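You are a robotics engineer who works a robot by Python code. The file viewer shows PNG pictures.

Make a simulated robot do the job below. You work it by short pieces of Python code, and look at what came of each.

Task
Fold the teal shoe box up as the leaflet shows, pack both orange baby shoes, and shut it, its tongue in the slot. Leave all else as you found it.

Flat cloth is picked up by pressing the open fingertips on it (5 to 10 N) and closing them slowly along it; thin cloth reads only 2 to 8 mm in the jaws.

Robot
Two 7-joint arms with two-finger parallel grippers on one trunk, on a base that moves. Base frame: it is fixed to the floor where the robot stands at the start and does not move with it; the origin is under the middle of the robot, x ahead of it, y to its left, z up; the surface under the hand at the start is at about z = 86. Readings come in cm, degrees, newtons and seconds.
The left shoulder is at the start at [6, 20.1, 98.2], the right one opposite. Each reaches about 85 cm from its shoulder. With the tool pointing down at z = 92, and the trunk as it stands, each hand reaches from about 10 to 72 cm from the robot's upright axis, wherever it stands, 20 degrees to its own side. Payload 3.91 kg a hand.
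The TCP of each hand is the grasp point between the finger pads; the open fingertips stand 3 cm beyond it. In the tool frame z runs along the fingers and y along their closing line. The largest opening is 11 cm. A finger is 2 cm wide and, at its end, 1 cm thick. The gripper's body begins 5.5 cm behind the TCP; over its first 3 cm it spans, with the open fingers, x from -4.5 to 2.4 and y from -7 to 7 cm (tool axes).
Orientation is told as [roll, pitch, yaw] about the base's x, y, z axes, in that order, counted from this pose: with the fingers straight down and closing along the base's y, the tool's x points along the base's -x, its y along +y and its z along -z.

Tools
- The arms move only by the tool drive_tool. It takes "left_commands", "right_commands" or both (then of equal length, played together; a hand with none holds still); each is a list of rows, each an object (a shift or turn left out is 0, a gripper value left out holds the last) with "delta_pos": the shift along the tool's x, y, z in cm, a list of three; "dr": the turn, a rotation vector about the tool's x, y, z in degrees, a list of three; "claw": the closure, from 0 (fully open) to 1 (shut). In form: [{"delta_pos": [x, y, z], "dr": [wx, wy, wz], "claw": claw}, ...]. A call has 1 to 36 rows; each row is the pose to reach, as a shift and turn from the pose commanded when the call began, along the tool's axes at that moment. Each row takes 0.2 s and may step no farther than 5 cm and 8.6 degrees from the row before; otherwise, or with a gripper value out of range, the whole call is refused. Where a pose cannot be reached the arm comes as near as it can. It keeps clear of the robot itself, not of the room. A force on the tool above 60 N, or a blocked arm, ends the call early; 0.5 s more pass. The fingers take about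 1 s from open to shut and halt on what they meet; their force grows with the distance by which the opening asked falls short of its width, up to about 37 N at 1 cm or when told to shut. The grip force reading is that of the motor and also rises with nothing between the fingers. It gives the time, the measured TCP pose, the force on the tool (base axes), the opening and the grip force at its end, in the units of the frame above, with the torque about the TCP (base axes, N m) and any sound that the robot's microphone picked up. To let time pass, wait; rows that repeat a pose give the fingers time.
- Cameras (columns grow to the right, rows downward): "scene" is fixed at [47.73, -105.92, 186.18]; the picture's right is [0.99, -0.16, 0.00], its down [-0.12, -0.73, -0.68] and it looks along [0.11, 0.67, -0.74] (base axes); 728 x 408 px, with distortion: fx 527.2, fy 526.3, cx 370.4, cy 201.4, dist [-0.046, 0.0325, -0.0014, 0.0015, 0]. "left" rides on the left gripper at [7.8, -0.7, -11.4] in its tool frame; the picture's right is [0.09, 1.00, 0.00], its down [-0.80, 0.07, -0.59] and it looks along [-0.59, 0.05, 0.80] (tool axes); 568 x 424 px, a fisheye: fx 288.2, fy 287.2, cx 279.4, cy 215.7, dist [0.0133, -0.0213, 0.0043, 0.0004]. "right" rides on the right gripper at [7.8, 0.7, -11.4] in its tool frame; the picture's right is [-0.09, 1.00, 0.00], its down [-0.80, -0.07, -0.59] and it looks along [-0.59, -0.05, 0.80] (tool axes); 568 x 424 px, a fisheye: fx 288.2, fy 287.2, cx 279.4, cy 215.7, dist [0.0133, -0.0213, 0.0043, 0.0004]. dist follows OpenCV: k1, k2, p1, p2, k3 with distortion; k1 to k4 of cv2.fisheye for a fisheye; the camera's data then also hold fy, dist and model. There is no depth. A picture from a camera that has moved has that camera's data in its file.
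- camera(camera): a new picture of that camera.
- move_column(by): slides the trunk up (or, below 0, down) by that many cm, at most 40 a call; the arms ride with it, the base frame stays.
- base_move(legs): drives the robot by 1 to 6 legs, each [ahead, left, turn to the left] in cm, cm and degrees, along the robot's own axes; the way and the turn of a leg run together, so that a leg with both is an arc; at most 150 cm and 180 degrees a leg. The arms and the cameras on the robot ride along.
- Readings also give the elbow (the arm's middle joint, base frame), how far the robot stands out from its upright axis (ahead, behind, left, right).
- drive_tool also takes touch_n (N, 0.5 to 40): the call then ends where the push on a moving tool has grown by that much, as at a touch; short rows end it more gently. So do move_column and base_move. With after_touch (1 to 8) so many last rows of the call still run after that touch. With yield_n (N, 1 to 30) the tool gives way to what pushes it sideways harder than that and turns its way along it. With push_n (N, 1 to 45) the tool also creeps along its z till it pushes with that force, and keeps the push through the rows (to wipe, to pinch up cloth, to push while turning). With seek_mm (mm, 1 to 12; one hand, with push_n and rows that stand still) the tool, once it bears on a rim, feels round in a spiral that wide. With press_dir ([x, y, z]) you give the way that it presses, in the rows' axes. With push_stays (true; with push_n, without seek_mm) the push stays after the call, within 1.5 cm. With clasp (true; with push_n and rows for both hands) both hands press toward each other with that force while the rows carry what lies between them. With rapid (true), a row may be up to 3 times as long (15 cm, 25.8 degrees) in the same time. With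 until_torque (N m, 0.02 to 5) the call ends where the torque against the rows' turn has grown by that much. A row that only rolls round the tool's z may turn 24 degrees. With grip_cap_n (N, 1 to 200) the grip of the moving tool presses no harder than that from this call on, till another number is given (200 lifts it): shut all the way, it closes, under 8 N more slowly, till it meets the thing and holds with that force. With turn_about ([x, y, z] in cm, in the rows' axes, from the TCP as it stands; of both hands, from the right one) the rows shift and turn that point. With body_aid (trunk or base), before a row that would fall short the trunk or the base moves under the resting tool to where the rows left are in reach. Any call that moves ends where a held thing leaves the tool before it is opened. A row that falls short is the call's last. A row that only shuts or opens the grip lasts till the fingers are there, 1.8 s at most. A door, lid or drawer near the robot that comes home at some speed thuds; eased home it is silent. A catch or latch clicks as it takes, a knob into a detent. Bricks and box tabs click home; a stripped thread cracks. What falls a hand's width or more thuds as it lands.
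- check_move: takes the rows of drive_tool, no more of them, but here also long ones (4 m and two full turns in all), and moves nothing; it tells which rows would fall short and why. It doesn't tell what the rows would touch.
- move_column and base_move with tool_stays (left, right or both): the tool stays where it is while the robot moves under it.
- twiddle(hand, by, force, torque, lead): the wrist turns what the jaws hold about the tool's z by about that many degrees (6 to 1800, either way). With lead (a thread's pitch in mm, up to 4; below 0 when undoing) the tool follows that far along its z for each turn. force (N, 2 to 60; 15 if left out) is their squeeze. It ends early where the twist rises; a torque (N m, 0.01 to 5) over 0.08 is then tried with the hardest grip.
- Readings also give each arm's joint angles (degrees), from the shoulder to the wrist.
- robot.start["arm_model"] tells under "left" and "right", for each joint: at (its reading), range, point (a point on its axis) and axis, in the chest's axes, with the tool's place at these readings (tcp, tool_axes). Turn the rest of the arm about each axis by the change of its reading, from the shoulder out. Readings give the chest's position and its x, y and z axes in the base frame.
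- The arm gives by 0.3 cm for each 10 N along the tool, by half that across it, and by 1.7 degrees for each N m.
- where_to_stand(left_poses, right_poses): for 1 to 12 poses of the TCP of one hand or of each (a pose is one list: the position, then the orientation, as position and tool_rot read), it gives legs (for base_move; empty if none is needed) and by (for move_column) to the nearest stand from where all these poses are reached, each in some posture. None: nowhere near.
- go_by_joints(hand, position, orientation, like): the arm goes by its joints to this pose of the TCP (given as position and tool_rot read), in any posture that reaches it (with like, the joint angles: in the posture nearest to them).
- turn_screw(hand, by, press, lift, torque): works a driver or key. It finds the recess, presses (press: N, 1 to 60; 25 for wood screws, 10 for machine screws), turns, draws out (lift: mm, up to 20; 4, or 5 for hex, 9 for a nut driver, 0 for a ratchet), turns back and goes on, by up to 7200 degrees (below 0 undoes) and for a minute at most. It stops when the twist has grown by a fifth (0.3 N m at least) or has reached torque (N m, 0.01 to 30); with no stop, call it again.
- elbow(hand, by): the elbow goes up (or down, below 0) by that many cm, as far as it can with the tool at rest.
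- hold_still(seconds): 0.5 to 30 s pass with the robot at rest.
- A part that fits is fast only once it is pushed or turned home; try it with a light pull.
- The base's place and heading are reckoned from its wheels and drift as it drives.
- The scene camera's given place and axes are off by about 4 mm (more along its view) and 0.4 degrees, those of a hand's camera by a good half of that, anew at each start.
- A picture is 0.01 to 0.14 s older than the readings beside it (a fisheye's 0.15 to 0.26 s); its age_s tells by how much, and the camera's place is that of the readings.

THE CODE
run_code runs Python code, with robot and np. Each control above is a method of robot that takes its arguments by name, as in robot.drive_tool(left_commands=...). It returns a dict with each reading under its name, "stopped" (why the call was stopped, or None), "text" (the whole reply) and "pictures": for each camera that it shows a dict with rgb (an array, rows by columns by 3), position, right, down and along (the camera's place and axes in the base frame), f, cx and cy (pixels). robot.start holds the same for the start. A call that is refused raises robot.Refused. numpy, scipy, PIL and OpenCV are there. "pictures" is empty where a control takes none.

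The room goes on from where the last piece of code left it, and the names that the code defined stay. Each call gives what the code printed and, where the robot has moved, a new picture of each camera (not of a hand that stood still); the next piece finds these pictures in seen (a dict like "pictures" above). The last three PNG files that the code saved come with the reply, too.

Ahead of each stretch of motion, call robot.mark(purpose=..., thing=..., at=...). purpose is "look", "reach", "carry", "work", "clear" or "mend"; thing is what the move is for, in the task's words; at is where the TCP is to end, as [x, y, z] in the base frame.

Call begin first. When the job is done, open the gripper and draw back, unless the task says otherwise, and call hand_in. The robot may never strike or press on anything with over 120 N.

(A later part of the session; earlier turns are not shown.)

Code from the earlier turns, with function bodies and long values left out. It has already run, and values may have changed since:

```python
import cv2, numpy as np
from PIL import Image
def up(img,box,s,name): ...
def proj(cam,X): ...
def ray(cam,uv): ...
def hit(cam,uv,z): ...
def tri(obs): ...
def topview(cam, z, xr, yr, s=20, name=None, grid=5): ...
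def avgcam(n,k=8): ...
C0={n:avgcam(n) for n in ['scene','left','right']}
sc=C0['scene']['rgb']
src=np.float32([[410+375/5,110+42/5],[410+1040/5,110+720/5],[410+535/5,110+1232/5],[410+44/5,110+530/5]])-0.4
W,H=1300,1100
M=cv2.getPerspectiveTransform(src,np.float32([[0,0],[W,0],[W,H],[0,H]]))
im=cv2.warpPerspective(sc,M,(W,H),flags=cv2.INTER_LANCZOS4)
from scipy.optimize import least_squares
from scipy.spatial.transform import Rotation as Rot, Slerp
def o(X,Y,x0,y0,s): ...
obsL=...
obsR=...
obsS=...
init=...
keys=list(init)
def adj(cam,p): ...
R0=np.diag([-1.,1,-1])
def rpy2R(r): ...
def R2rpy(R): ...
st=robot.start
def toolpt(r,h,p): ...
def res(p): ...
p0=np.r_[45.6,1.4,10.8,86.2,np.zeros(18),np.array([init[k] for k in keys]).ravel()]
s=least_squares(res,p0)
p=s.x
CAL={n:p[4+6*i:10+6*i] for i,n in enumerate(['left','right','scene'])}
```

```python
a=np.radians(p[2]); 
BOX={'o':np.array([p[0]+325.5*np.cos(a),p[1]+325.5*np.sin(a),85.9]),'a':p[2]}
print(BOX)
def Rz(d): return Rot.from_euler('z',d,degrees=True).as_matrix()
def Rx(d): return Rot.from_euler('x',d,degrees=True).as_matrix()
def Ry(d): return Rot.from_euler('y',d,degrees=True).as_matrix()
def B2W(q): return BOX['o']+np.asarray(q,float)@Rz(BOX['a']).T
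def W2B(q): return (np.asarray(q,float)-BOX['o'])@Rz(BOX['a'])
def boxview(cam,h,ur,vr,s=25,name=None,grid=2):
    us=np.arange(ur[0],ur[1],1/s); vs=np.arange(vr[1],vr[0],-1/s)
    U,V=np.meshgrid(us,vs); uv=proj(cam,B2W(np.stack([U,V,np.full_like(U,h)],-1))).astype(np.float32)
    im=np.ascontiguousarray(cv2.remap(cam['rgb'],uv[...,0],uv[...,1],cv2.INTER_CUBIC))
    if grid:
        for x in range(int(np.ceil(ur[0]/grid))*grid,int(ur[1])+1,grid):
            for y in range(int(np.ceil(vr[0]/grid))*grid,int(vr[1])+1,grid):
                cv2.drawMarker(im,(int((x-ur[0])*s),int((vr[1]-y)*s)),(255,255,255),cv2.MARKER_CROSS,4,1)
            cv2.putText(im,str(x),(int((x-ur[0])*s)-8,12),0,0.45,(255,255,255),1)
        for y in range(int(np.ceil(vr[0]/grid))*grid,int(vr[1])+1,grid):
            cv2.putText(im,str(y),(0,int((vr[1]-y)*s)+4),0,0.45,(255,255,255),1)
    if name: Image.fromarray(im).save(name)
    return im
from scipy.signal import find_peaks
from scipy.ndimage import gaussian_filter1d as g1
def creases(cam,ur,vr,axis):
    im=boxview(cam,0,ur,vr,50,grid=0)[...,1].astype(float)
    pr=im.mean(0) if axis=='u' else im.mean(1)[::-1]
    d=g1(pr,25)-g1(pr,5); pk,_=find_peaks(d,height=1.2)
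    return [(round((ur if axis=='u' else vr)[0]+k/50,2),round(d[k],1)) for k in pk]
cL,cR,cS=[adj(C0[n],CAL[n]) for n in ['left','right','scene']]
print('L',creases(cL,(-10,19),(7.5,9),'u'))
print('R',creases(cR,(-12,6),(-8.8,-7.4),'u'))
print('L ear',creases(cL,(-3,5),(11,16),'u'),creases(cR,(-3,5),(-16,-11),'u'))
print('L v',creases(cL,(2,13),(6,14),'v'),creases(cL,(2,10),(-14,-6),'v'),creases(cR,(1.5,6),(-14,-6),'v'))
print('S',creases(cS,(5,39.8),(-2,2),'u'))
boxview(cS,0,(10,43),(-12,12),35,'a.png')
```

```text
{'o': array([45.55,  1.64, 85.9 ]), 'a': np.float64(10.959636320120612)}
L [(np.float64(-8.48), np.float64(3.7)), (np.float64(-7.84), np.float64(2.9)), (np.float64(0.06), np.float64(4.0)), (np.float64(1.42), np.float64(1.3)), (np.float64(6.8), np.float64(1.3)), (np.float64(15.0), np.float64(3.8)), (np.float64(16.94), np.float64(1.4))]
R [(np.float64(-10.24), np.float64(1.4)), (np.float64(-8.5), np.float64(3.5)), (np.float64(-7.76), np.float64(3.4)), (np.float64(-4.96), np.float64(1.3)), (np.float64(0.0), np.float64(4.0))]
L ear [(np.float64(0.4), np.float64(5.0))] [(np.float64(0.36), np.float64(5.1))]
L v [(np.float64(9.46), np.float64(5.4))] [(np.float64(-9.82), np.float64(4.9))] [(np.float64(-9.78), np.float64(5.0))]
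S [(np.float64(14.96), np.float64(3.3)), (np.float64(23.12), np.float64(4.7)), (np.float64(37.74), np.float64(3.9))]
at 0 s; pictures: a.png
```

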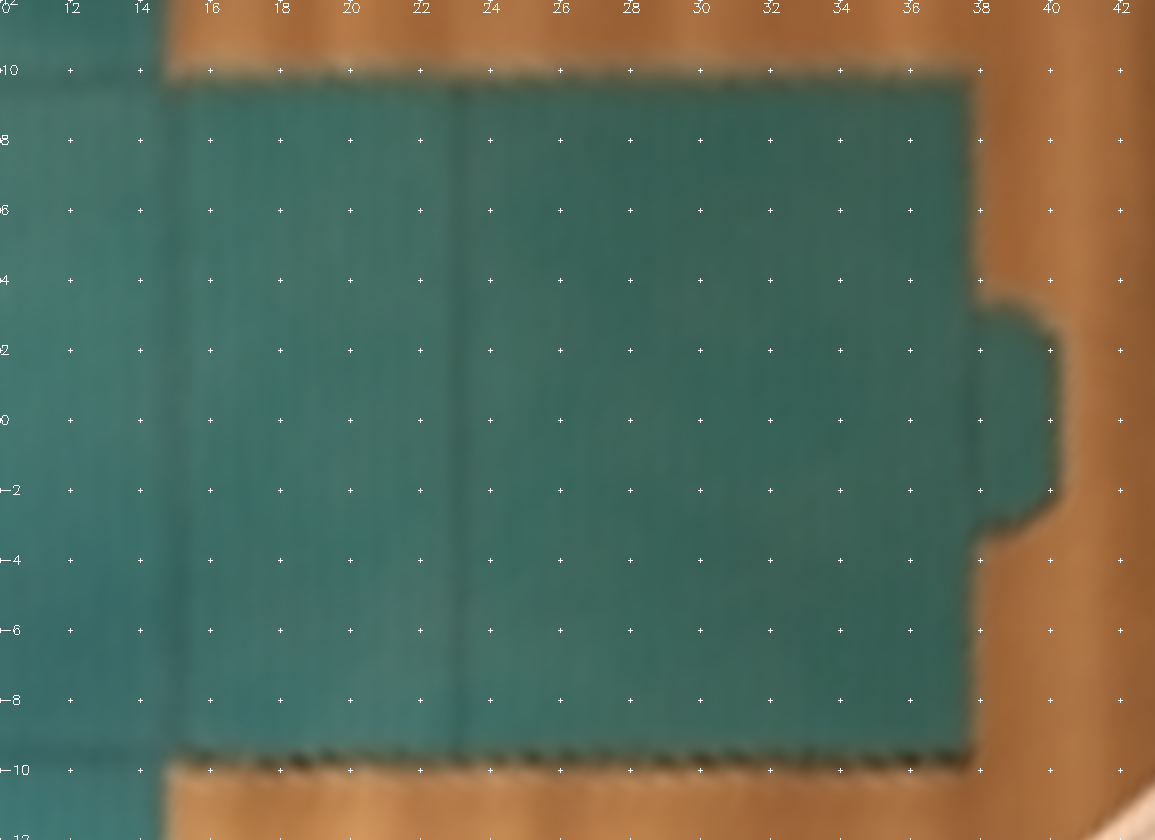

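```python
S={'r':robot.start}
CMD={h:[np.array(st[h+'_position'],float),rpy2R(st[h+'_tool_rot']),0.0] for h in('left','right')}
TIP=3.0
def ori(yaw,lu=0,lv=0):
    # box-frame orientation; the body leans toward +u by lu, toward +v by lv
    return Rz(BOX['a'])@Rot.from_rotvec(np.radians([-lv,lu,0])).as_matrix()@Rz(yaw)@R0
def pose(q,R,claw=None,pt=(0,0,TIP)):
    return [B2W(q)-R@np.array(pt,float),R,claw]
def meas(h): r=S['r']; return np.array(r[h+'_position'],float),rpy2R(r[h+'_tool_rot'])
def tipB(h,pt=(0,0,TIP)): p,R=meas(h); return W2B(p+R@np.array(pt,float))
def FB(h): return np.array(S['r'][h+'_wrist_force'],float)@Rz(BOX['a'])
def resync(h,rot=False):
    p,R=meas(h); F=np.array(S['r'][h+'_wrist_force'],float)
    if np.linalg.norm(F)>1.2: p=p-R@((R.T@F)*np.array([.015,.015,.03]))
    CMD[h][0]=p
    if rot: CMD[h][1]=R
def rows(h,ps):
    p0,Rc,_=CMD[h]; out=[]
    for p,R,c in ps:
        d={'delta_pos':[float(x) for x in Rc.T@(p-p0)],'dr':[float(x) for x in np.degrees(Rot.from_matrix(Rc.T@R).as_rotvec())]}
        if c is not None: d['claw']=float(np.clip(c,0,1))
        out.append(d)
    return out
from scipy.interpolate import PchipInterpolator
def path(h,wps,n=None,step=3.0,ang=7.0,start=None):
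    P=[list(start or CMD[h])]+[list(w) for w in wps]
    for i in range(1,len(P)):
        if P[i][2] is None: P[i][2]=P[i-1][2]
    d=[max(np.linalg.norm(b[0]-a[0])/step,np.degrees(Rot.from_matrix(a[1].T@b[1]).magnitude())/ang,1e-3) for a,b in zip(P,P[1:])]
    t=np.r_[0,np.cumsum(d)]
    fp=PchipInterpolator(t,np.array([x[0] for x in P])); sl=Slerp(t,Rot.from_matrix(np.array([x[1] for x in P])))
    n=n or max(1,int(np.ceil(t[-1])))
    out=[]
    for s in np.linspace(0,t[-1],n+1)[1:]:
        s=min(s,t[-1]); k=min(np.searchsorted(t,s-1e-9),len(P)-1)
        out.append([fp(s),sl(s).as_matrix(),P[k][2]])
    return out
def both(Lw,Rw,**k):
    n=max(len(path('left',Lw,**k)),len(path('right',Rw,**k)))
    return path('left',Lw,n=n,**k),path('right',Rw,n=n,**k)
def show():
    r=S['r']
    for h in('left','right'):
        print(' ',h[0],'tipB',tipB(h),'rot',r[h+'_tool_rot'],'F',FB(h),'M',np.array(r[h+'_moment'])@Rz(BOX['a']),'w',r[h+'_grip_width'],'err',(meas(h)[0]-CMD[h][0])@Rz(BOX['a']))
STD=set(robot.start.keys())
def play(L=None,R=None,quiet=False,**kw):
    n=len(L or R)
    for i in range(0,n,36):
        a={}
        if L: a['left_commands']=rows('left',L[i:i+36])
        if R: a['right_commands']=rows('right',R[i:i+36])
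        r=robot.drive_tool(**a,**kw); S['r']=r
        for h,ps in(('left',L),('right',R)):
            if ps:
                e=ps[i:i+36][-1]; cs=[x[2] for x in ps[i:i+36] if x[2] is not None]
                turned=Rot.from_matrix(CMD[h][1].T@e[1]).magnitude()>1e-3
                CMD[h]=[np.array(e[0]),e[1],cs[-1] if cs else CMD[h][2]]
                if r['stopped'] or 'push_n' in kw or 'yield_n' in kw: resync(h,rot=bool(r['stopped']) and turned or 'yield_n' in kw)
        ex={k:v for k,v in r.items() if k not in STD}
        if r['stopped'] or ex or not quiet: print('t',r['time_s'],'stopped:',r['stopped'],ex)
        if r['stopped']: break
    if not quiet: show()
    return r
def check(L=None,R=None):
    a={}
    if L: a['left_commands']=rows('left',L)
    if R: a['right_commands']=rows('right',R)
    print(robot.check_move(**a)['text'])
def mark(purpose,thing,ps): robot.mark(purpose=purpose,thing=thing,at=[float(x) for x in ps[0]])
def cam(n,k=3): return adj(avgcam(n,k),CAL[n])
Lw=[pose((7.5,19.3,1.2),ori(-90),0.65)]
Rw=[pose((7.5,-4.5,1.4),ori(90,0,-12),0.55)]
Lp,Rp=both(Lw,Rw); print(len(Lp)); check(Lp,Rp)
```

```text
15
every row is in reach
at 0 s; pictures: scene
```

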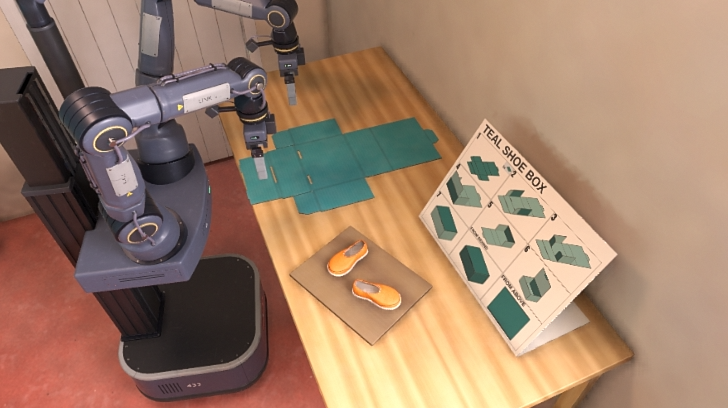

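```python
mark('reach','teal shoe box',Lw[-1])
r=play(Lp,Rp); print(r['text'])
```

```text
t 4.2 stopped: None {"left joints allow a turn about the tool's z of": [130.0, -300.0], "right joints allow a turn about the tool's z of": [280.0, -120.0]}
  l tipB [ 7.42 19.2   1.32] rot [0.0, -0.1, -79.1] F [ 1.45 -0.38 -0.1 ] M [-0.02 -0.02 -0.03] w 3.84 err [-0.08 -0.09  0.12]
  r tipB [ 7.44 -4.48  1.55] rot [0.2, -12.0, 100.7] F [-0.62 -1.1  -0.7 ] M [ 0.03 -0.03  0.  ] w 5.0 err [-0.05  0.02  0.15]
time_s: 4.2
left_position: [49.18, 21.91, 90.22]
left_tool_rot: [0.0, -0.1, -79.1]
left_wrist_force: [1.5, -0.1, -0.1]
left_moment: [-0.02, -0.02, -0.03]
left_grip_width: 3.84
left_grip_force: 0.1
left_joint angles: [3.7, 30.1, 10.2, 92.7, -28.5, 62.5, -59.6]
left_elbow: [22.82, 31.49, 125.2]
right_position: [53.83, -1.95, 90.38]
right_tool_rot: [0.2, -12.0, 100.7]
right_wrist_force: [-0.4, -1.2, -0.7]
right_moment: [0.03, -0.02, 0.0]
right_grip_width: 5.0
right_grip_force: 0.1
right_joint angles: [-7.1, 48.9, 21.9, 74.2, -25.2, 66.8, -66.2]
right_elbow: [31.41, -24.78, 120.05]
left joints allow a turn about the tool's z of: [130.0, -300.0]
right joints allow a turn about the tool's z of: [280.0, -120.0]
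trunk travel left (down, up): [-42.6, 16.4]
robot x, y, heading: [0.16, 0.04, 0.0]
stands out: [60.2, 28.7, 38.3, 32.5]
chest position: [0.22, -0.02, 98.11]
chest axes: [[1.0, 0.0, -0.0023], [0.0, 1.0, -0.0004], [0.0023, 0.0004, 1.0]]
at 4 s; pictures: scene, right, left
```

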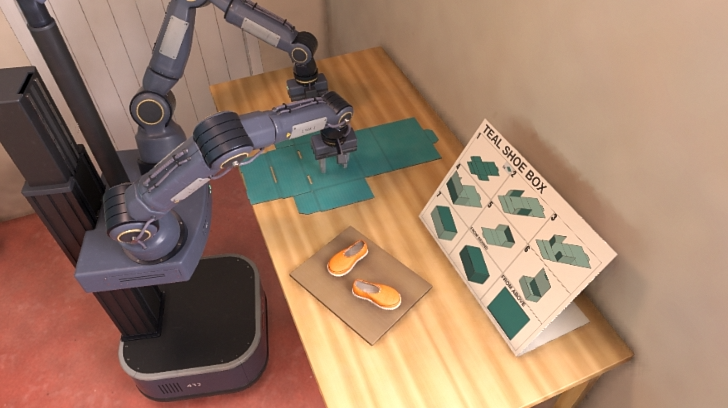

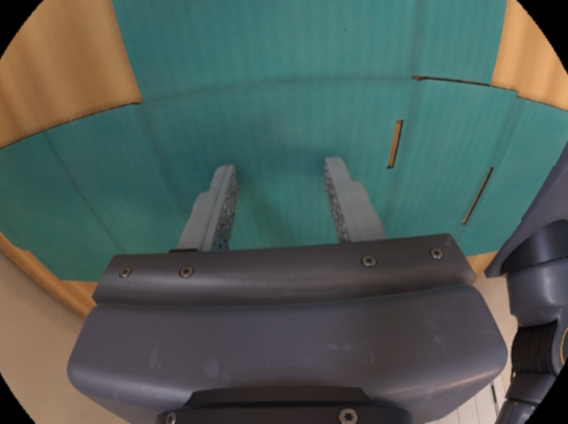

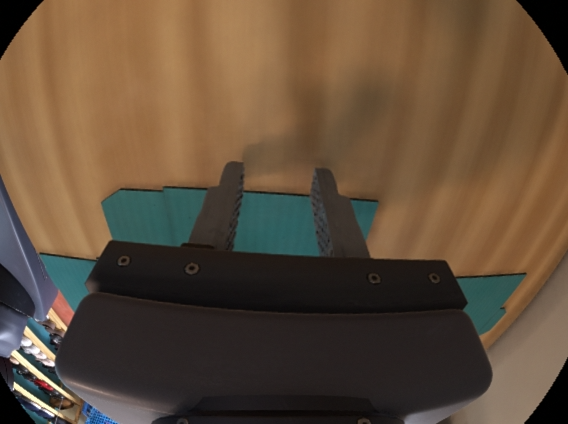

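```python
STD|={"left joints allow a turn about the tool's z of","right joints allow a turn about the tool's z of"}
C1={n:avgcam(n,3) for n in('left','right')}
BIAS={h:np.array(S['r'][h+'_wrist_force'],float) for h in('left','right')}
def FB(h): return (np.array(S['r'][h+'_wrist_force'],float)-BIAS[h])@Rz(BOX['a'])
def zero(h): BIAS[h]=np.array(S['r'][h+'_wrist_force'],float)
def resync(h,rot=False):
    p,R=meas(h); F=np.array(S['r'][h+'_wrist_force'],float)-BIAS[h]
    if np.linalg.norm(F)>1.0: p=p-R@((R.T@F)*np.array([.015,.015,.03]))
    CMD[h][0]=p
    if rot: CMD[h][1]=R
def rel(h,d,claw=None): return [CMD[h][0]+Rz(BOX['a'])@np.array(d,float),CMD[h][1],claw]
w=rel('right',(0,0,-2.2)); mark('work','hold the teal shoe box down',w)
r=play(R=path('right',[w],step=0.25),touch_n=4)
r=play(R=[list(CMD['right'])]*3,push_n=15,push_stays=True,press_dir=[float(x) for x in CMD['right'][1].T@np.array([0,0,-1.])])
w=rel('left',(0,0,-2.3)); mark('reach','left side wall of the teal shoe box',w)
r=play(L=path('left',[w],step=0.2),touch_n=2)
boxview(adj(C1['left'],CAL['left']),0,(-8,20),(8,24),40,'a.png',grid=1)
```

```text
t 6.0 stopped: stopped in row 6 (right hand): the force on the tool changed by as much as was asked; the commanded pose now lies on the row's line, as far along as the tool got {'stopped in row 6 (right hand)': "the force on the tool changed by as much as was asked; the commanded pose now lies on the row's line, as far along as the tool got"}
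  l tipB [ 7.4  19.16  1.33] rot [0.0, -0.1, -79.1] F [-1.49  0.19 -0.2 ] M [0.   0.   0.06] w 3.84 err [-0.1  -0.13  0.13]
  r tipB [ 7.42 -4.32  0.6 ] rot [0.3, -12.0, 100.7] F [0.93 1.14 1.1 ] M [-0.02 -0.01  0.  ] w 5.0 err [0.01 0.01 0.03]
t 6.7 stopped: None {'left_mean force': [-0.01, 0.12, 0.01], 'right_mean force': [-1.41, -0.33, 11.14], 'right_still pressing with': 15}
  l tipB [ 7.36 19.17  1.33] rot [0.0, -0.1, -79.1] F [-2.16  0.93  0.  ] M [ 0.02 -0.01 -0.01] w 3.84 err [-0.14 -0.12  0.13]
  r tipB [ 7.46 -4.34  0.56] rot [0.0, -12.0, 101.0] F [-0.05  2.35 17.1 ] M [-0.06  0.11  0.03] w 4.97 err [-0.   -0.02  0.49]
t 9.0 stopped: stopped in row 9 (left hand): the force on the tool changed by as much as was asked; the commanded pose now lies on the row's line, as far along as the tool got {'right_still pressing with': 15, 'stopped in row 9 (left hand)': "the force on the tool changed by as much as was asked; the commanded pose now lies on the row's line, as far along as the tool got"}
  l tipB [ 7.36 19.16  0.  ] rot [0.0, -0.1, -79.1] F [-2.15  1.54  2.  ] M [ 0.06 -0.03  0.06] w 3.84 err [-0.03  0.02  0.06]
  r tipB [ 7.47 -4.34  0.56] rot [0.0, -12.0, 101.0] F [-0.87  0.78 15.4 ] M [-0.05  0.08  0.02] w 4.97 err [ 0.01 -0.02  0.49]
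at 9 s; pictures: scene, right, left, a.png
```

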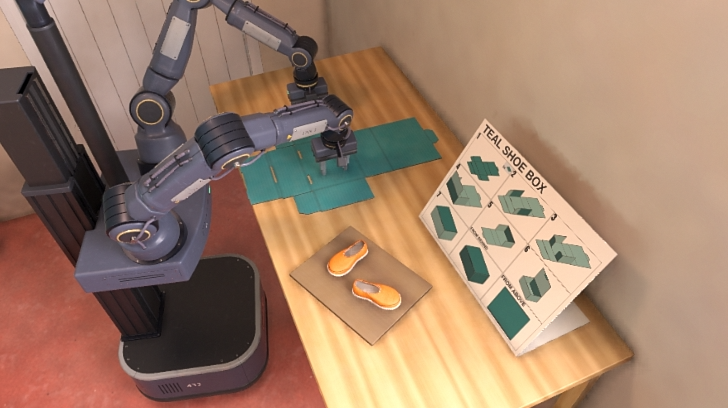

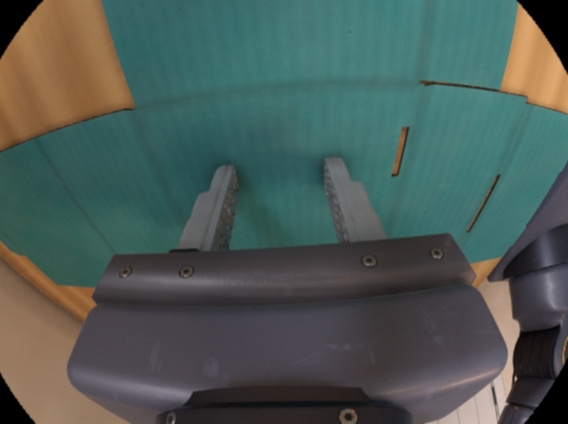

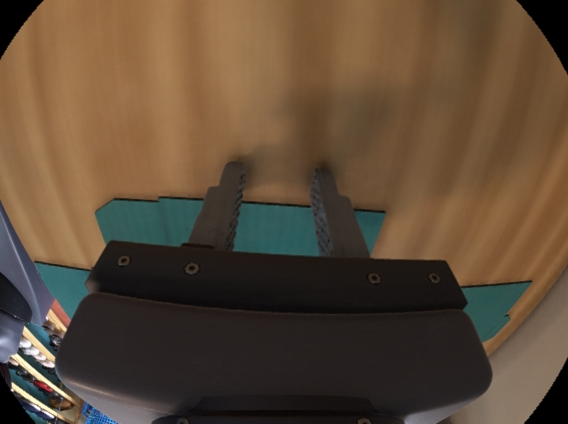

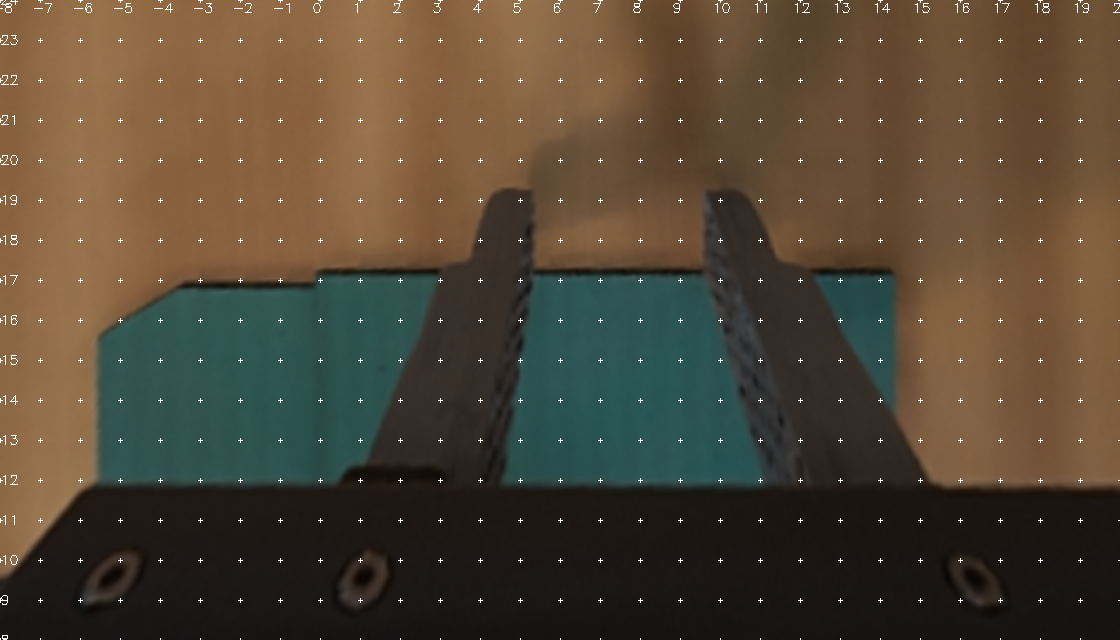

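```python
BIAS={h:np.zeros(3) for h in BIAS}
def FW(h): r=S['r']; return np.array(r.get(h+'_mean force',r[h+'_wrist_force']),float)
def FB(h): return FW(h)@Rz(BOX['a'])
CMD['left'][0]=meas('left')[0]-np.array([0,0,.06])
w=rel('left',(0,-1.5,0.03)); mark('work','fold the left side wall of the teal shoe box up',w)
r=play(L=path('left',[w],step=0.12),touch_n=5)
```

```text
t 11.4 stopped: stopped in row 9 (left hand): the force on the tool changed by as much as was asked; the commanded pose now lies on the row's line, as far along as the tool got {'right_still pressing with': 15, 'stopped in row 9 (left hand)': "the force on the tool changed by as much as was asked; the commanded pose now lies on the row's line, as far along as the tool got"}
  l tipB [ 7.34 18.47  0.12] rot [0.1, 0.2, -79.2] F [1.19 1.4  0.9 ] M [ 0.06 -0.04  0.02] w 3.86 err [0.02 0.02 0.03]
  r tipB [ 7.47 -4.33  0.56] rot [0.0, -12.0, 101.0] F [-1.43  0.48 15.6 ] M [-0.07  0.08  0.05] w 4.97 err [ 0.01 -0.01  0.49]
at 11 s; pictures: scene, left
```

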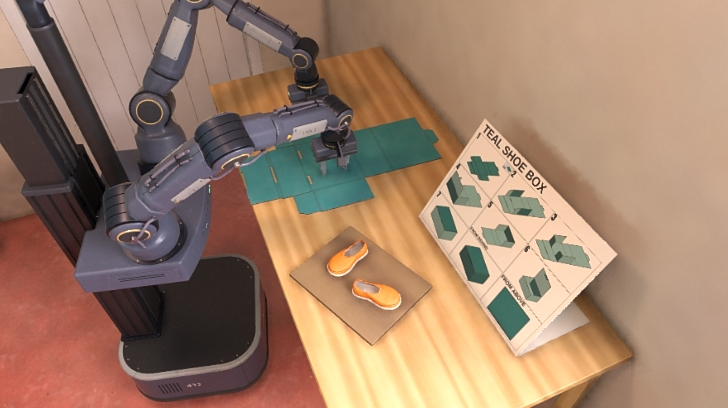

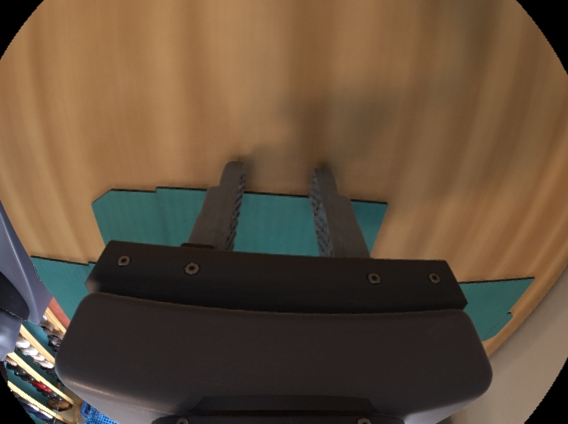

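```python
def pdir(h,d): return [float(x) for x in CMD[h][1].T@Rz(BOX['a'])@np.array(d,float)]
def sd(x): return np.sin(np.radians(x))
def cd(x): return np.cos(np.radians(x))
Lr=7.85
ps=[rel('left',(0,-0.03,-0.12))]*3+[rel('left',(0,-0.03-Lr*(1-cd(t)),-0.12+Lr*sd(t))) for t in (1.5,4,7,11,15,20,25,30)]
r=play(L=ps,push_n=5,press_dir=pdir('left',(0,-cd(12),-sd(12))))
```

```text
t 14.0 stopped: None {'right_still pressing with': 15}
  l tipB [ 7.41 16.66  3.81] rot [0.1, 0.1, -79.2] F [-0.34  0.37  0.3 ] M [-0.03  0.01  0.03] w 3.83 err [0. 0. 0.]
  r tipB [ 7.47 -4.34  0.56] rot [0.0, -12.0, 101.0] F [-1.83  0.56 14.9 ] M [-0.05  0.07  0.  ] w 4.97 err [ 0.01 -0.02  0.49]
at 14 s; pictures: scene, left
```

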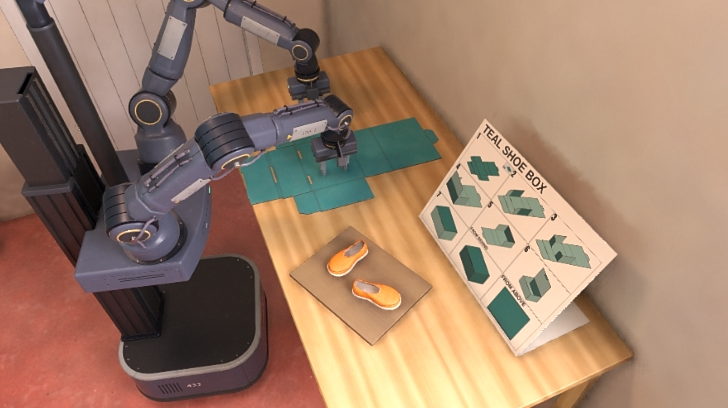

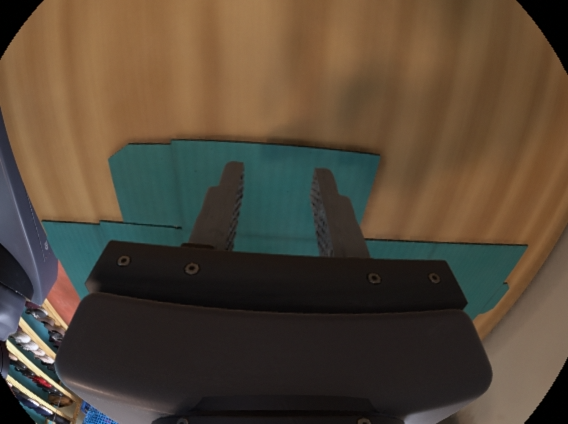

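```python
BOX['o'][2]=85.9
ANG=dict(wl=0,wr=0,el=0,er=0,f=0,s1=0,s2=0,b=0,l=0,t=0)
H0=0.1
def model(A):
    out={}
    def T(R,t): return lambda q:(np.asarray(q,float)@R.T+t)
    def P(pts): return np.array([[a,b,0] for a,b in pts],float)
    base=T(np.eye(3),np.array([0,0,H0]))
    out['bottom']=base(P([(0,-9.65),(15,-9.65),(15,9.65),(0,9.65)]))
    for s,n in((1,'l'),(-1,'r')):
        out['slot'+n]=base(P([(.45,3.47*s),(.85,3.47*s),(.85,7.13*s),(.45,7.13*s)]))
        W=T(Rx(s*A['w'+n]),np.array([0,9.65*s,H0]))
        out['wall'+n]=W(P([(.25,0),(14.78,0),(14.78,7.85*s),(.25,7.85*s)]))
        E=T(Ry(A['e'+n]),np.array([.38,0,0]))
        out['ear'+n]=W(E(P([(0,.3*s),(-5.5,.3*s),(-5.5,6.35*s),(-3.55,7.55*s),(0,7.55*s)])))
    F=T(Ry(A['f']),np.array([0,0,H0])); out['front']=F(P([(0,-9.76),(-7.8,-9.76),(-7.8,9.76),(0,9.76)]))
    S1=T(Ry(A['s1']),np.array([-7.8,0,0])); out['strip']=F(S1(P([(0,-9.45),(-.68,-9.45),(-.68,9.45),(0,9.45)])))
    out['slot']=F(S1(P([(-.14,-3.36),(-.54,-3.36),(-.54,3.36),(-.14,3.36)])))
    S2=T(Ry(A['s2']),np.array([-.68,0,0])); out['inner']=F(S1(S2(P([(0,-9.45),(-7.55,-9.06),(-7.55,-6.97),(-7.85,-6.97),(-7.85,-3.7),(-7.55,-3.7),(-7.55,3.7),(-7.85,3.7),(-7.85,6.97),(-7.55,6.97),(-7.55,9.06),(0,9.45)]))))
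    Bk=T(Ry(-A['b']),np.array([15,0,H0])); out['back']=Bk(P([(0,-9.76),(8.12,-9.76),(8.12,9.76),(0,9.76)]))
    Ld=T(Ry(-A['l']),np.array([8.12,0,0])); out['lid']=Bk(Ld(P([(0,-9.76),(14.63,-9.76),(14.63,9.76),(0,9.76)])))
    Tg=T(Ry(-A['t']),np.array([14.63,0,0])); out['tongue']=Bk(Ld(Tg(P([(0,-3.2),(1.3,-3.2),(2.6,-2.3),(2.6,2.3),(1.3,3.2),(0,3.2)]))))
    return out
def overlay(c,A,name,s=2,box=None,only=None,extra=()):
    h,w=c['rgb'].shape[:2]; x0,y0,x1,y1=box or (0,0,w,h)
    im=cv2.resize(c['rgb'][y0:y1,x0:x1],None,fx=s,fy=s,interpolation=cv2.INTER_CUBIC)
    im=(255*(im/255.)**0.8).astype(np.uint8)
    for k,pl in model(A).items():
        if only is not None and k not in only: continue
        for a,b in zip(pl,np.roll(pl,-1,0)):
            n=max(2,int(np.linalg.norm(b-a)/.4))
            for u in (proj(c,B2W(np.linspace(a,b,n)))+.5-(x0,y0))*s-.5:
                if np.all(np.abs(u)<5000): cv2.circle(im,(int(round(u[0])),int(round(u[1]))),1,(255,40,40),-1)
    for q in extra:
        u=(proj(c,B2W(q))+.5-(x0,y0))*s-.5; cv2.circle(im,(int(round(u[0])),int(round(u[1]))),3,(255,255,0),-1)
    Image.fromarray(im).save(name)
cl=cam('left')
for t in (0,5,10,15,20,25):
    print(t,proj(cl,B2W(model({**ANG,'wl':t})['walll'][2:])).ravel())
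overlay(cl,{**ANG,'wl':10},'a.png')
```

```text
0 [384.39 149.25 175.18 133.51]
5 [387.39 153.6  172.04 137.5 ]
10 [390.28 158.99 168.84 142.56]
15 [393.02 165.42 165.63 148.73]
20 [395.53 172.9  162.47 156.03]
25 [397.75 181.38 159.43 164.42]
at 14 s; pictures: a.png
```

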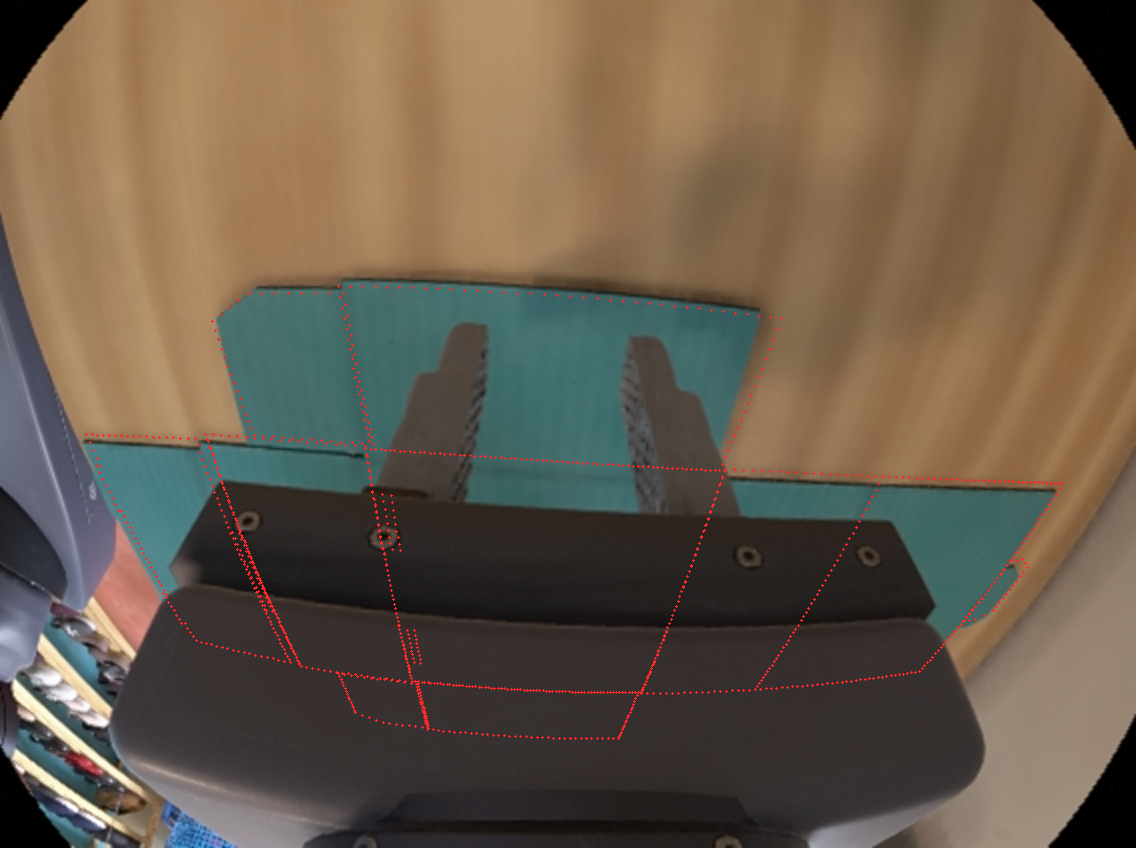

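```python
from scipy.ndimage import map_coordinates
C2={n:avgcam(n,3) for n in('left','right')}
def tealness(rgb):
    f=rgb.astype(float); return f[...,2]*0.5+f[...,1]*0.5-f[...,0]
# outline segments of the flat blank (left half), outward normal on the left of travel
DIM=dict(iwu=-16.0,iwv=9.06,iwv2=9.45,fwv=9.76,eu=-5.1,ev=17.2,wv=17.53,wu=14.78,bv=9.76,lu=37.75)
def segs(D):
    L=[((D['iwu'],0.2),(D['iwu'],3.2)),((D['iwu'],7.4),(D['iwu'],8.7)),((-15.6,D['iwv']),(-8.9,D['iwv2'])),((-7.4,D['fwv']),(-5.6,D['fwv'])),((D['eu'],10.5),(D['eu'],15.5)),((-2.8,D['ev']),(-.2,D['ev'])),((.7,D['wv']),(14.3,D['wv'])),((D['wu'],17),(D['wu'],10.3)),((15.5,D['bv']),(37.2,D['bv'])),((D['lu'],9.2),(D['lu'],3.8))]
    pts=[];ns=[]
    for (a,b),n in zip(L,(4,2,7,3,6,3,14,7,14,5)):
        a=np.array(a);b=np.array(b);t=(b-a)/np.linalg.norm(b-a);nn=np.array([-t[1],t[0]])
        for q in np.linspace(a,b,n):
            for s in(1,-1): pts.append([q[0],q[1]*s,0]);ns.append([nn[0],nn[1]*s,0])
    return np.array(pts),np.array(ns)
def findedges(c,W,N,rng=9):
    Tl=tealness(c['rgb']); out=[]
    for i,(w,n) in enumerate(zip(W,N)):
        u=proj(c,w); t=proj(c,w+.05*np.cross(n,[0,0,1]))-u; t/=np.linalg.norm(t); d=np.array([-t[1],t[0]])
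        if d@(proj(c,w+.05*n)-u)<0: d=-d
        if not(12<u[0]<Tl.shape[1]-12 and 12<u[1]<Tl.shape[0]-12): continue
        ss=np.arange(-rng-4,rng+4,.1); q=u+ss[:,None]*d
        pr=map_coordinates(Tl,[q[:,1],q[:,0]],order=1); gr=map_coordinates(c['rgb'][...,1].astype(float),[q[:,1],q[:,0]],order=1)
        a,b=pr[:20].mean(),pr[-20:].mean()
        if a<20 or b>-25: continue
        k=np.argmax(pr<(a+b)/2)
        facing=n@(c['position']-w)>0
        out.append((i,q[k],d,facing))
    return out
views=[('left',C0['left'],0),('right',C0['right'],0),('scene',C0['scene'],0),('left',C1['left'],0),('right',C1['right'],0),('left',C2['left'],1),('right',C2['right'],1)]
Pb,Nb=segs(DIM)
E=[findedges(adj(c,CAL[n]),B2W(Pb),Nb@Rz(BOX['a']).T,4 if n=='scene' else 8) for n,c,_ in views]
print([len(e) for e in E])
dk=list(DIM); names=['left','right','scene']
def res2(p,per=False):
    D=dict(zip(dk,p[25:35])); Pb,_=segs(D); r=[]
    for j,((n,c,t),e) in enumerate(zip(views,E)):
        i=names.index(n); cc=adj(c,p[7+6*i:13+6*i]); cc['position']=cc['position']+p[35+3*j:38+3*j]
        x,y,a=p[:3]+(p[4:7] if t else 0)
        W=Pb@Rz(a).T+[x,y,p[3]]
        idx=[k[0] for k in e]; W=W[idx]-np.array([[0,0,.08*k[3]] for k in e])
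        r.append(((proj(cc,W)-np.array([k[1] for k in e]))*np.array([k[2] for k in e])).sum(1)/.6)
    if per: return [np.std(x)*.6 for x in r]
    r+=[p[7:19]/np.tile([.2,.2,.25,.22,.22,.22],2),p[19:25]/np.array([.4,.4,.6,.4,.4,.4]),p[35:]/.04]
    return np.concatenate(r)
p0=np.r_[BOX['o'][:2],BOX['a'],86.05,0,0,0,CAL['left'],CAL['right'],CAL['scene'],list(DIM.values()),np.zeros(21)]
s2=least_squares(res2,p0,loss='soft_l1'); p=s2.x
print(p[:7]);print(p[7:25].reshape(3,6));print(dict(zip(dk,p[25:35].round(2))));print(p[35:].reshape(-1,3)); print(np.array(res2(p,True)))
g=lambda im:(255*(im/255.)**0.6).astype(np.uint8)
up(g(C1['left']['rgb']),(190,145,370,255),7,'a.png'); up(g(C2['right']['rgb']),(190,70,450,255),5,'b.png')
```

```text
[73, 73, 121, 34, 34, 59, 34]
[43.28  1.18 11.09 85.9   0.08  0.01  0.02]
[[ 0.   -0.38 -0.    0.18  0.22  0.11]
 [-0.12 -0.11 -0.12  0.09  0.38 -0.18]
 [ 0.22  0.05  0.56  0.32 -0.25  0.01]]
{'iwu': np.float64(-13.99), 'iwv': np.float64(8.96), 'iwv2': np.float64(9.21), 'fwv': np.float64(9.78), 'eu': np.float64(-3.14), 'ev': np.float64(17.22), 'wv': np.float64(17.55), 'wu': np.float64(16.76), 'bv': np.float64(9.79), 'lu': np.float64(39.67)}
[[-0.   -0.11  0.01]
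 [-0.05 -0.    0.01]
 [ 0.    0.   -0.  ]
 [ 0.01  0.    0.03]
 [ 0.02  0.14  0.03]
 [ 0.03  0.01 -0.29]
 [-0.03 -0.01 -0.04]]
[0.16 0.14 0.15 0.2  0.12 0.41 0.13]
at 14 s; pictures: a.png, b.png
```

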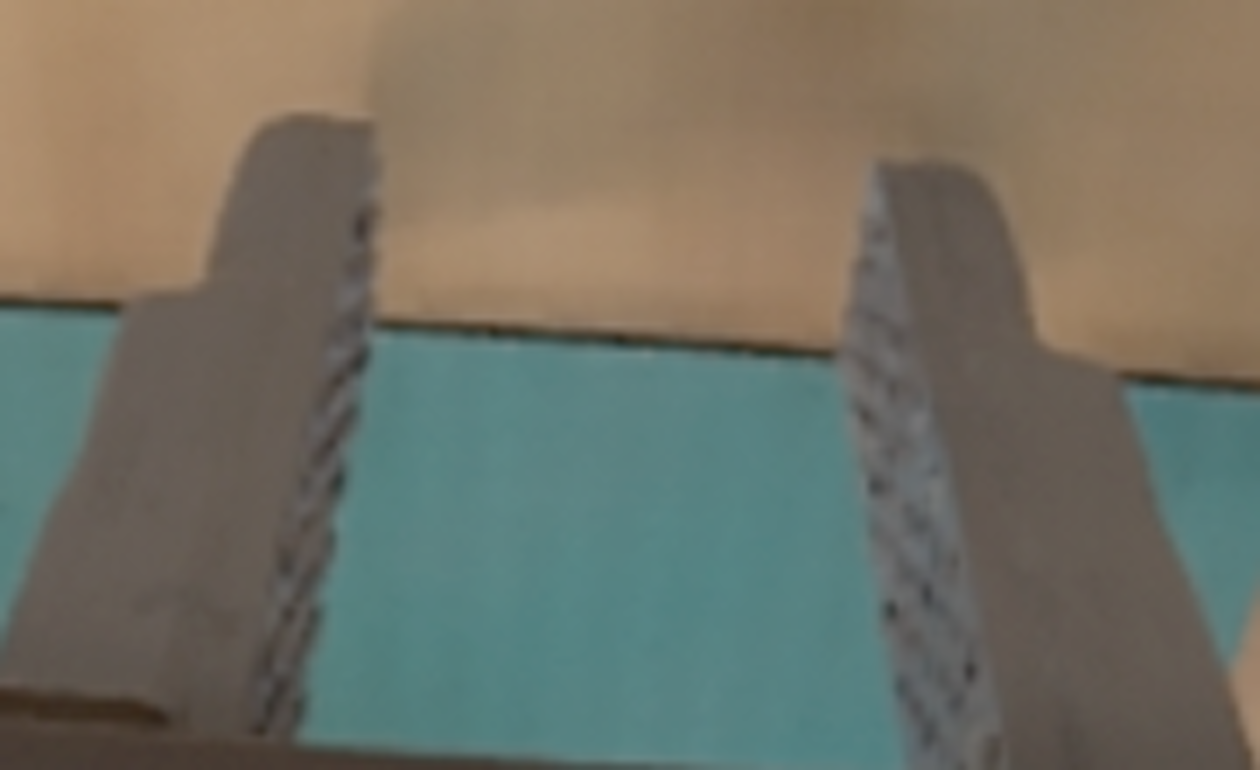

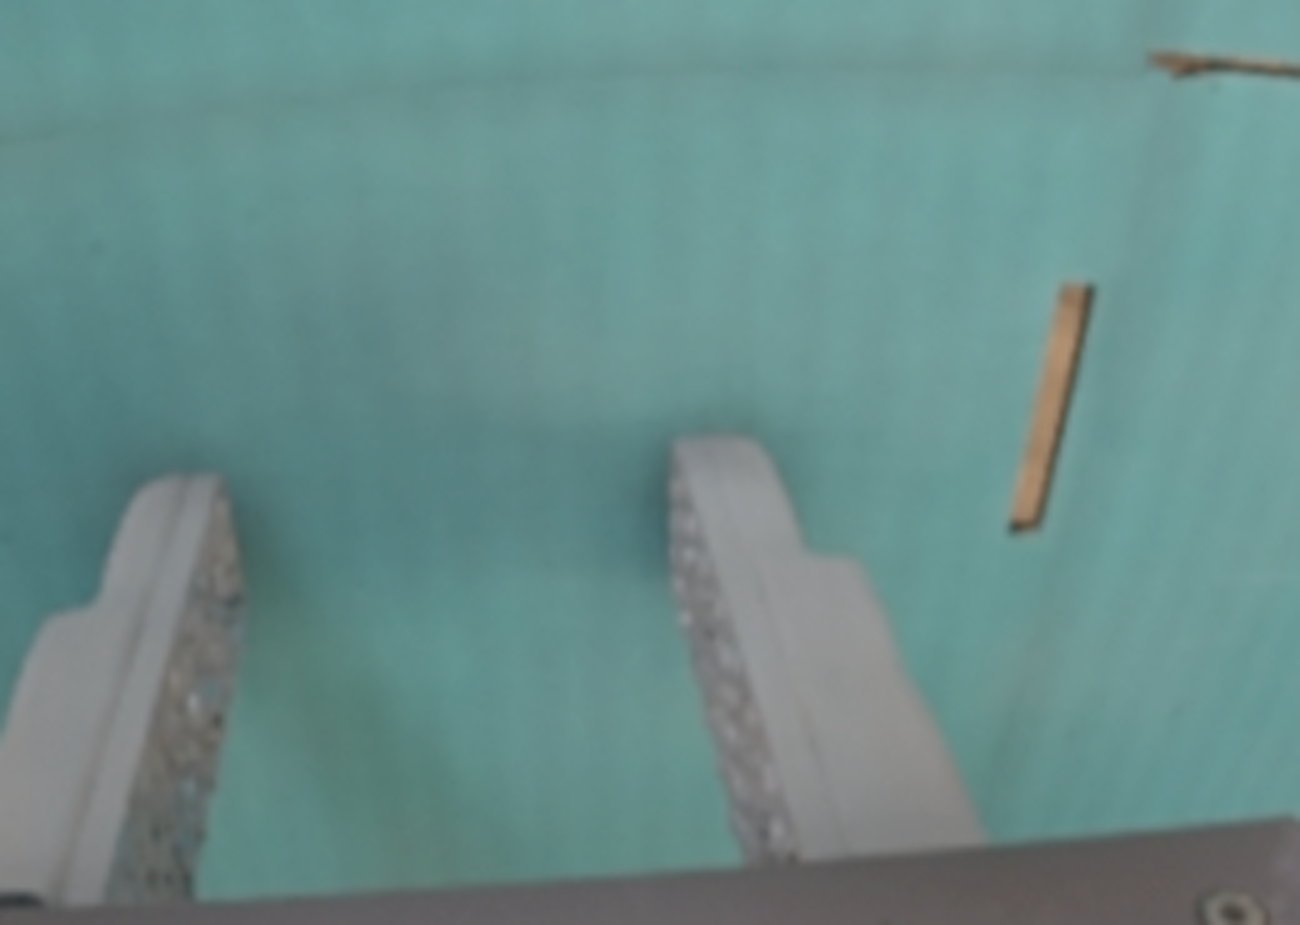

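```python
def res2(p,per=False):
    D=dict(zip(dk,p[25:35])); Pb0,_=segs(D); r=[]
    for j,((n,c,t),e) in enumerate(zip(views,E)):
        i=names.index(n); cc=adj(c,p[7+6*i:13+6*i]); cc['position']=cc['position']+p[35+3*j:38+3*j]+(p[57+3*i:60+3*i] if i<2 else 0)
        x,y,a=p[:3]+(p[4:7] if t else 0)
        Pb=Pb0.copy()
        if t:
            m=Pb[:,1]>10.1; Pb[m]=(Pb[m]-[0,9.65,0])@Rx(p[56]).T+[0,9.65,0]
        W=Pb@Rz(a).T+[x,y,p[3]]
        idx=[k[0] for k in e]; W=W[idx]-np.array([[0,0,.08*k[3]] for k in e])
        r.append(((proj(cc,W)-np.array([k[1] for k in e]))*np.array([k[2] for k in e])).sum(1)/.3)
    if per: return [np.std(x)*.3 for x in r]
    r+=[p[7:19]/np.tile([.2,.2,.25,.22,.22,.22],2),p[19:25]/np.array([.4,.4,.6,.4,.4,.4]),p[35:56]/.05,[(D['wu']-14.78)/.01],p[57:]/.15]
    return np.concatenate(r)
s2=least_squares(res2,np.r_[p0,0,np.zeros(6)]); p=s2.x
print(p[:7],'wall',p[56],p[57:]);print(p[7:25].reshape(3,6));print(dict(zip(dk,p[25:35].round(2).tolist())));print(p[35:56].reshape(-1,3)); print(np.array(res2(p,True)))
```

```text
[45.13  1.52 10.9  86.16  0.1   0.08 -0.  ] wall 0.9124748980290184 [ 0.1  -0.12 -0.04 -0.12  0.08  0.07]
[[-0.01 -0.26 -0.16  0.27  0.08  0.27]
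 [-0.12 -0.02 -0.22  0.05  0.23 -0.02]
 [ 0.1  -0.07  0.82  0.33 -0.26  0.16]]
{'iwu': -15.88, 'iwv': 9.04, 'iwv2': 9.29, 'fwv': 9.74, 'eu': -5.05, 'ev': 17.18, 'wv': 17.49, 'wu': 14.78, 'bv': 9.74, 'lu': 37.61}
[[-0.01 -0.02  0.06]
 [-0.02 -0.    0.01]
 [ 0.    0.   -0.  ]
 [-0.   -0.02  0.13]
 [ 0.02  0.04  0.03]
 [ 0.02  0.03 -0.2 ]
 [-0.02 -0.03 -0.04]]
[0.14 0.13 0.14 0.22 0.14 0.39 0.16]
at 14 s; pictures: none, as the robot has not moved
```

```python
edgeW=B2W((7.34,18.47,0.0))
BOX={'o':np.array([45.25,1.58,85.95]),'a':10.92}; H0=0.08
CAL={n:p[7+6*i:13+6*i].copy() for i,n in enumerate(names)}
e=W2B(edgeW); print(e)
RL=ori(-90,0,-1.0)
CMD['left'][:2]=meas('left')
w=pose((7.5,e[1]+0.55,0.25),RL); mark('mend','left side wall of the teal shoe box',w)
ps=path('left',[pose((7.5,e[1]+0.3,1.5),RL),w],step=1.2)+[pose((7.5,e[1]+0.55,-0.05),RL),pose((7.5,e[1]+0.5,-0.25),RL)]
ps+=[pose((7.5,e[1]+d,-0.25),RL) for d in (0.35,0.2,0.05,-0.1,-0.2,-0.2,-0.2)]
r=play(L=ps)
```

```text
[ 7.63 18.48 -0.05]
t 16.7 stopped: None {'left_mean force': [-1.95, 9.07, 9.92], 'right_mean force': [-1.88, -1.86, 15.34], 'right_still pressing with': 15}
  l tipB [ 7.63 18.5   0.03] rot [0.0, 1.3, -79.0] F [-0.2   9.28  9.92] M [ 0.19  0.2  -0.16] w 3.83 err [0.13 0.2  0.28]
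  r tipB [ 7.77 -4.32  0.5 ] rot [0.0, -11.9, 101.0] F [-2.2  -1.47 15.34] M [-0.1   0.11  0.02] w 4.97 err [ 0.01 -0.01  0.49]
at 17 s; pictures: scene, left
```

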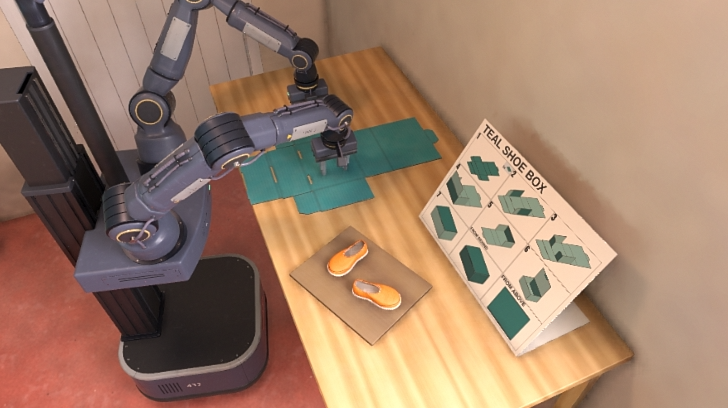

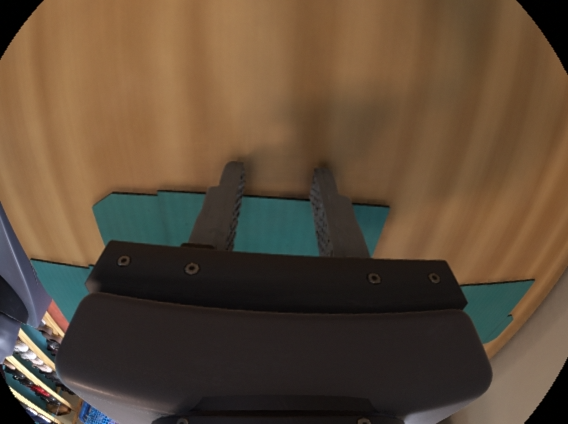

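```python
CR=(-1,0,3)
def cmdB(h,pt=(0,0,TIP)): return W2B(CMD[h][0]+CMD[h][1]@np.array(pt,float))
print(cmdB('left',CR),tipB('left',CR))
r0=cmdB('left',CR)[1]-9.65+0.03
ps=[pose((7.5,9.65+r0*cd(t),0.0+r0*sd(t)),RL,pt=CR) for t in (0.5,4,9,14)]
mark('work','fold the left side wall of the teal shoe box up',ps[-1])
r=play(L=ps)
overlay(cam('left'),{**ANG,'wl':14},'a.png')
```

```text
[ 7.5  17.28 -0.27] [ 7.63 17.5   0.01]
t 17.9 stopped: None {'right_still pressing with': 15}
  l tipB [ 7.46 17.98  1.78] rot [0.0, 0.7, -79.1] F [0.27 0.35 0.2 ] M [ 0.01  0.02 -0.03] w 3.83 err [-0.04 -0.09 -0.09]
  r tipB [ 7.77 -4.33  0.51] rot [0.0, -12.0, 101.0] F [-1.68 -0.29 15.6 ] M [-0.04  0.05  0.04] w 4.97 err [ 0.01 -0.02  0.49]
at 18 s; pictures: scene, left, a.png
```

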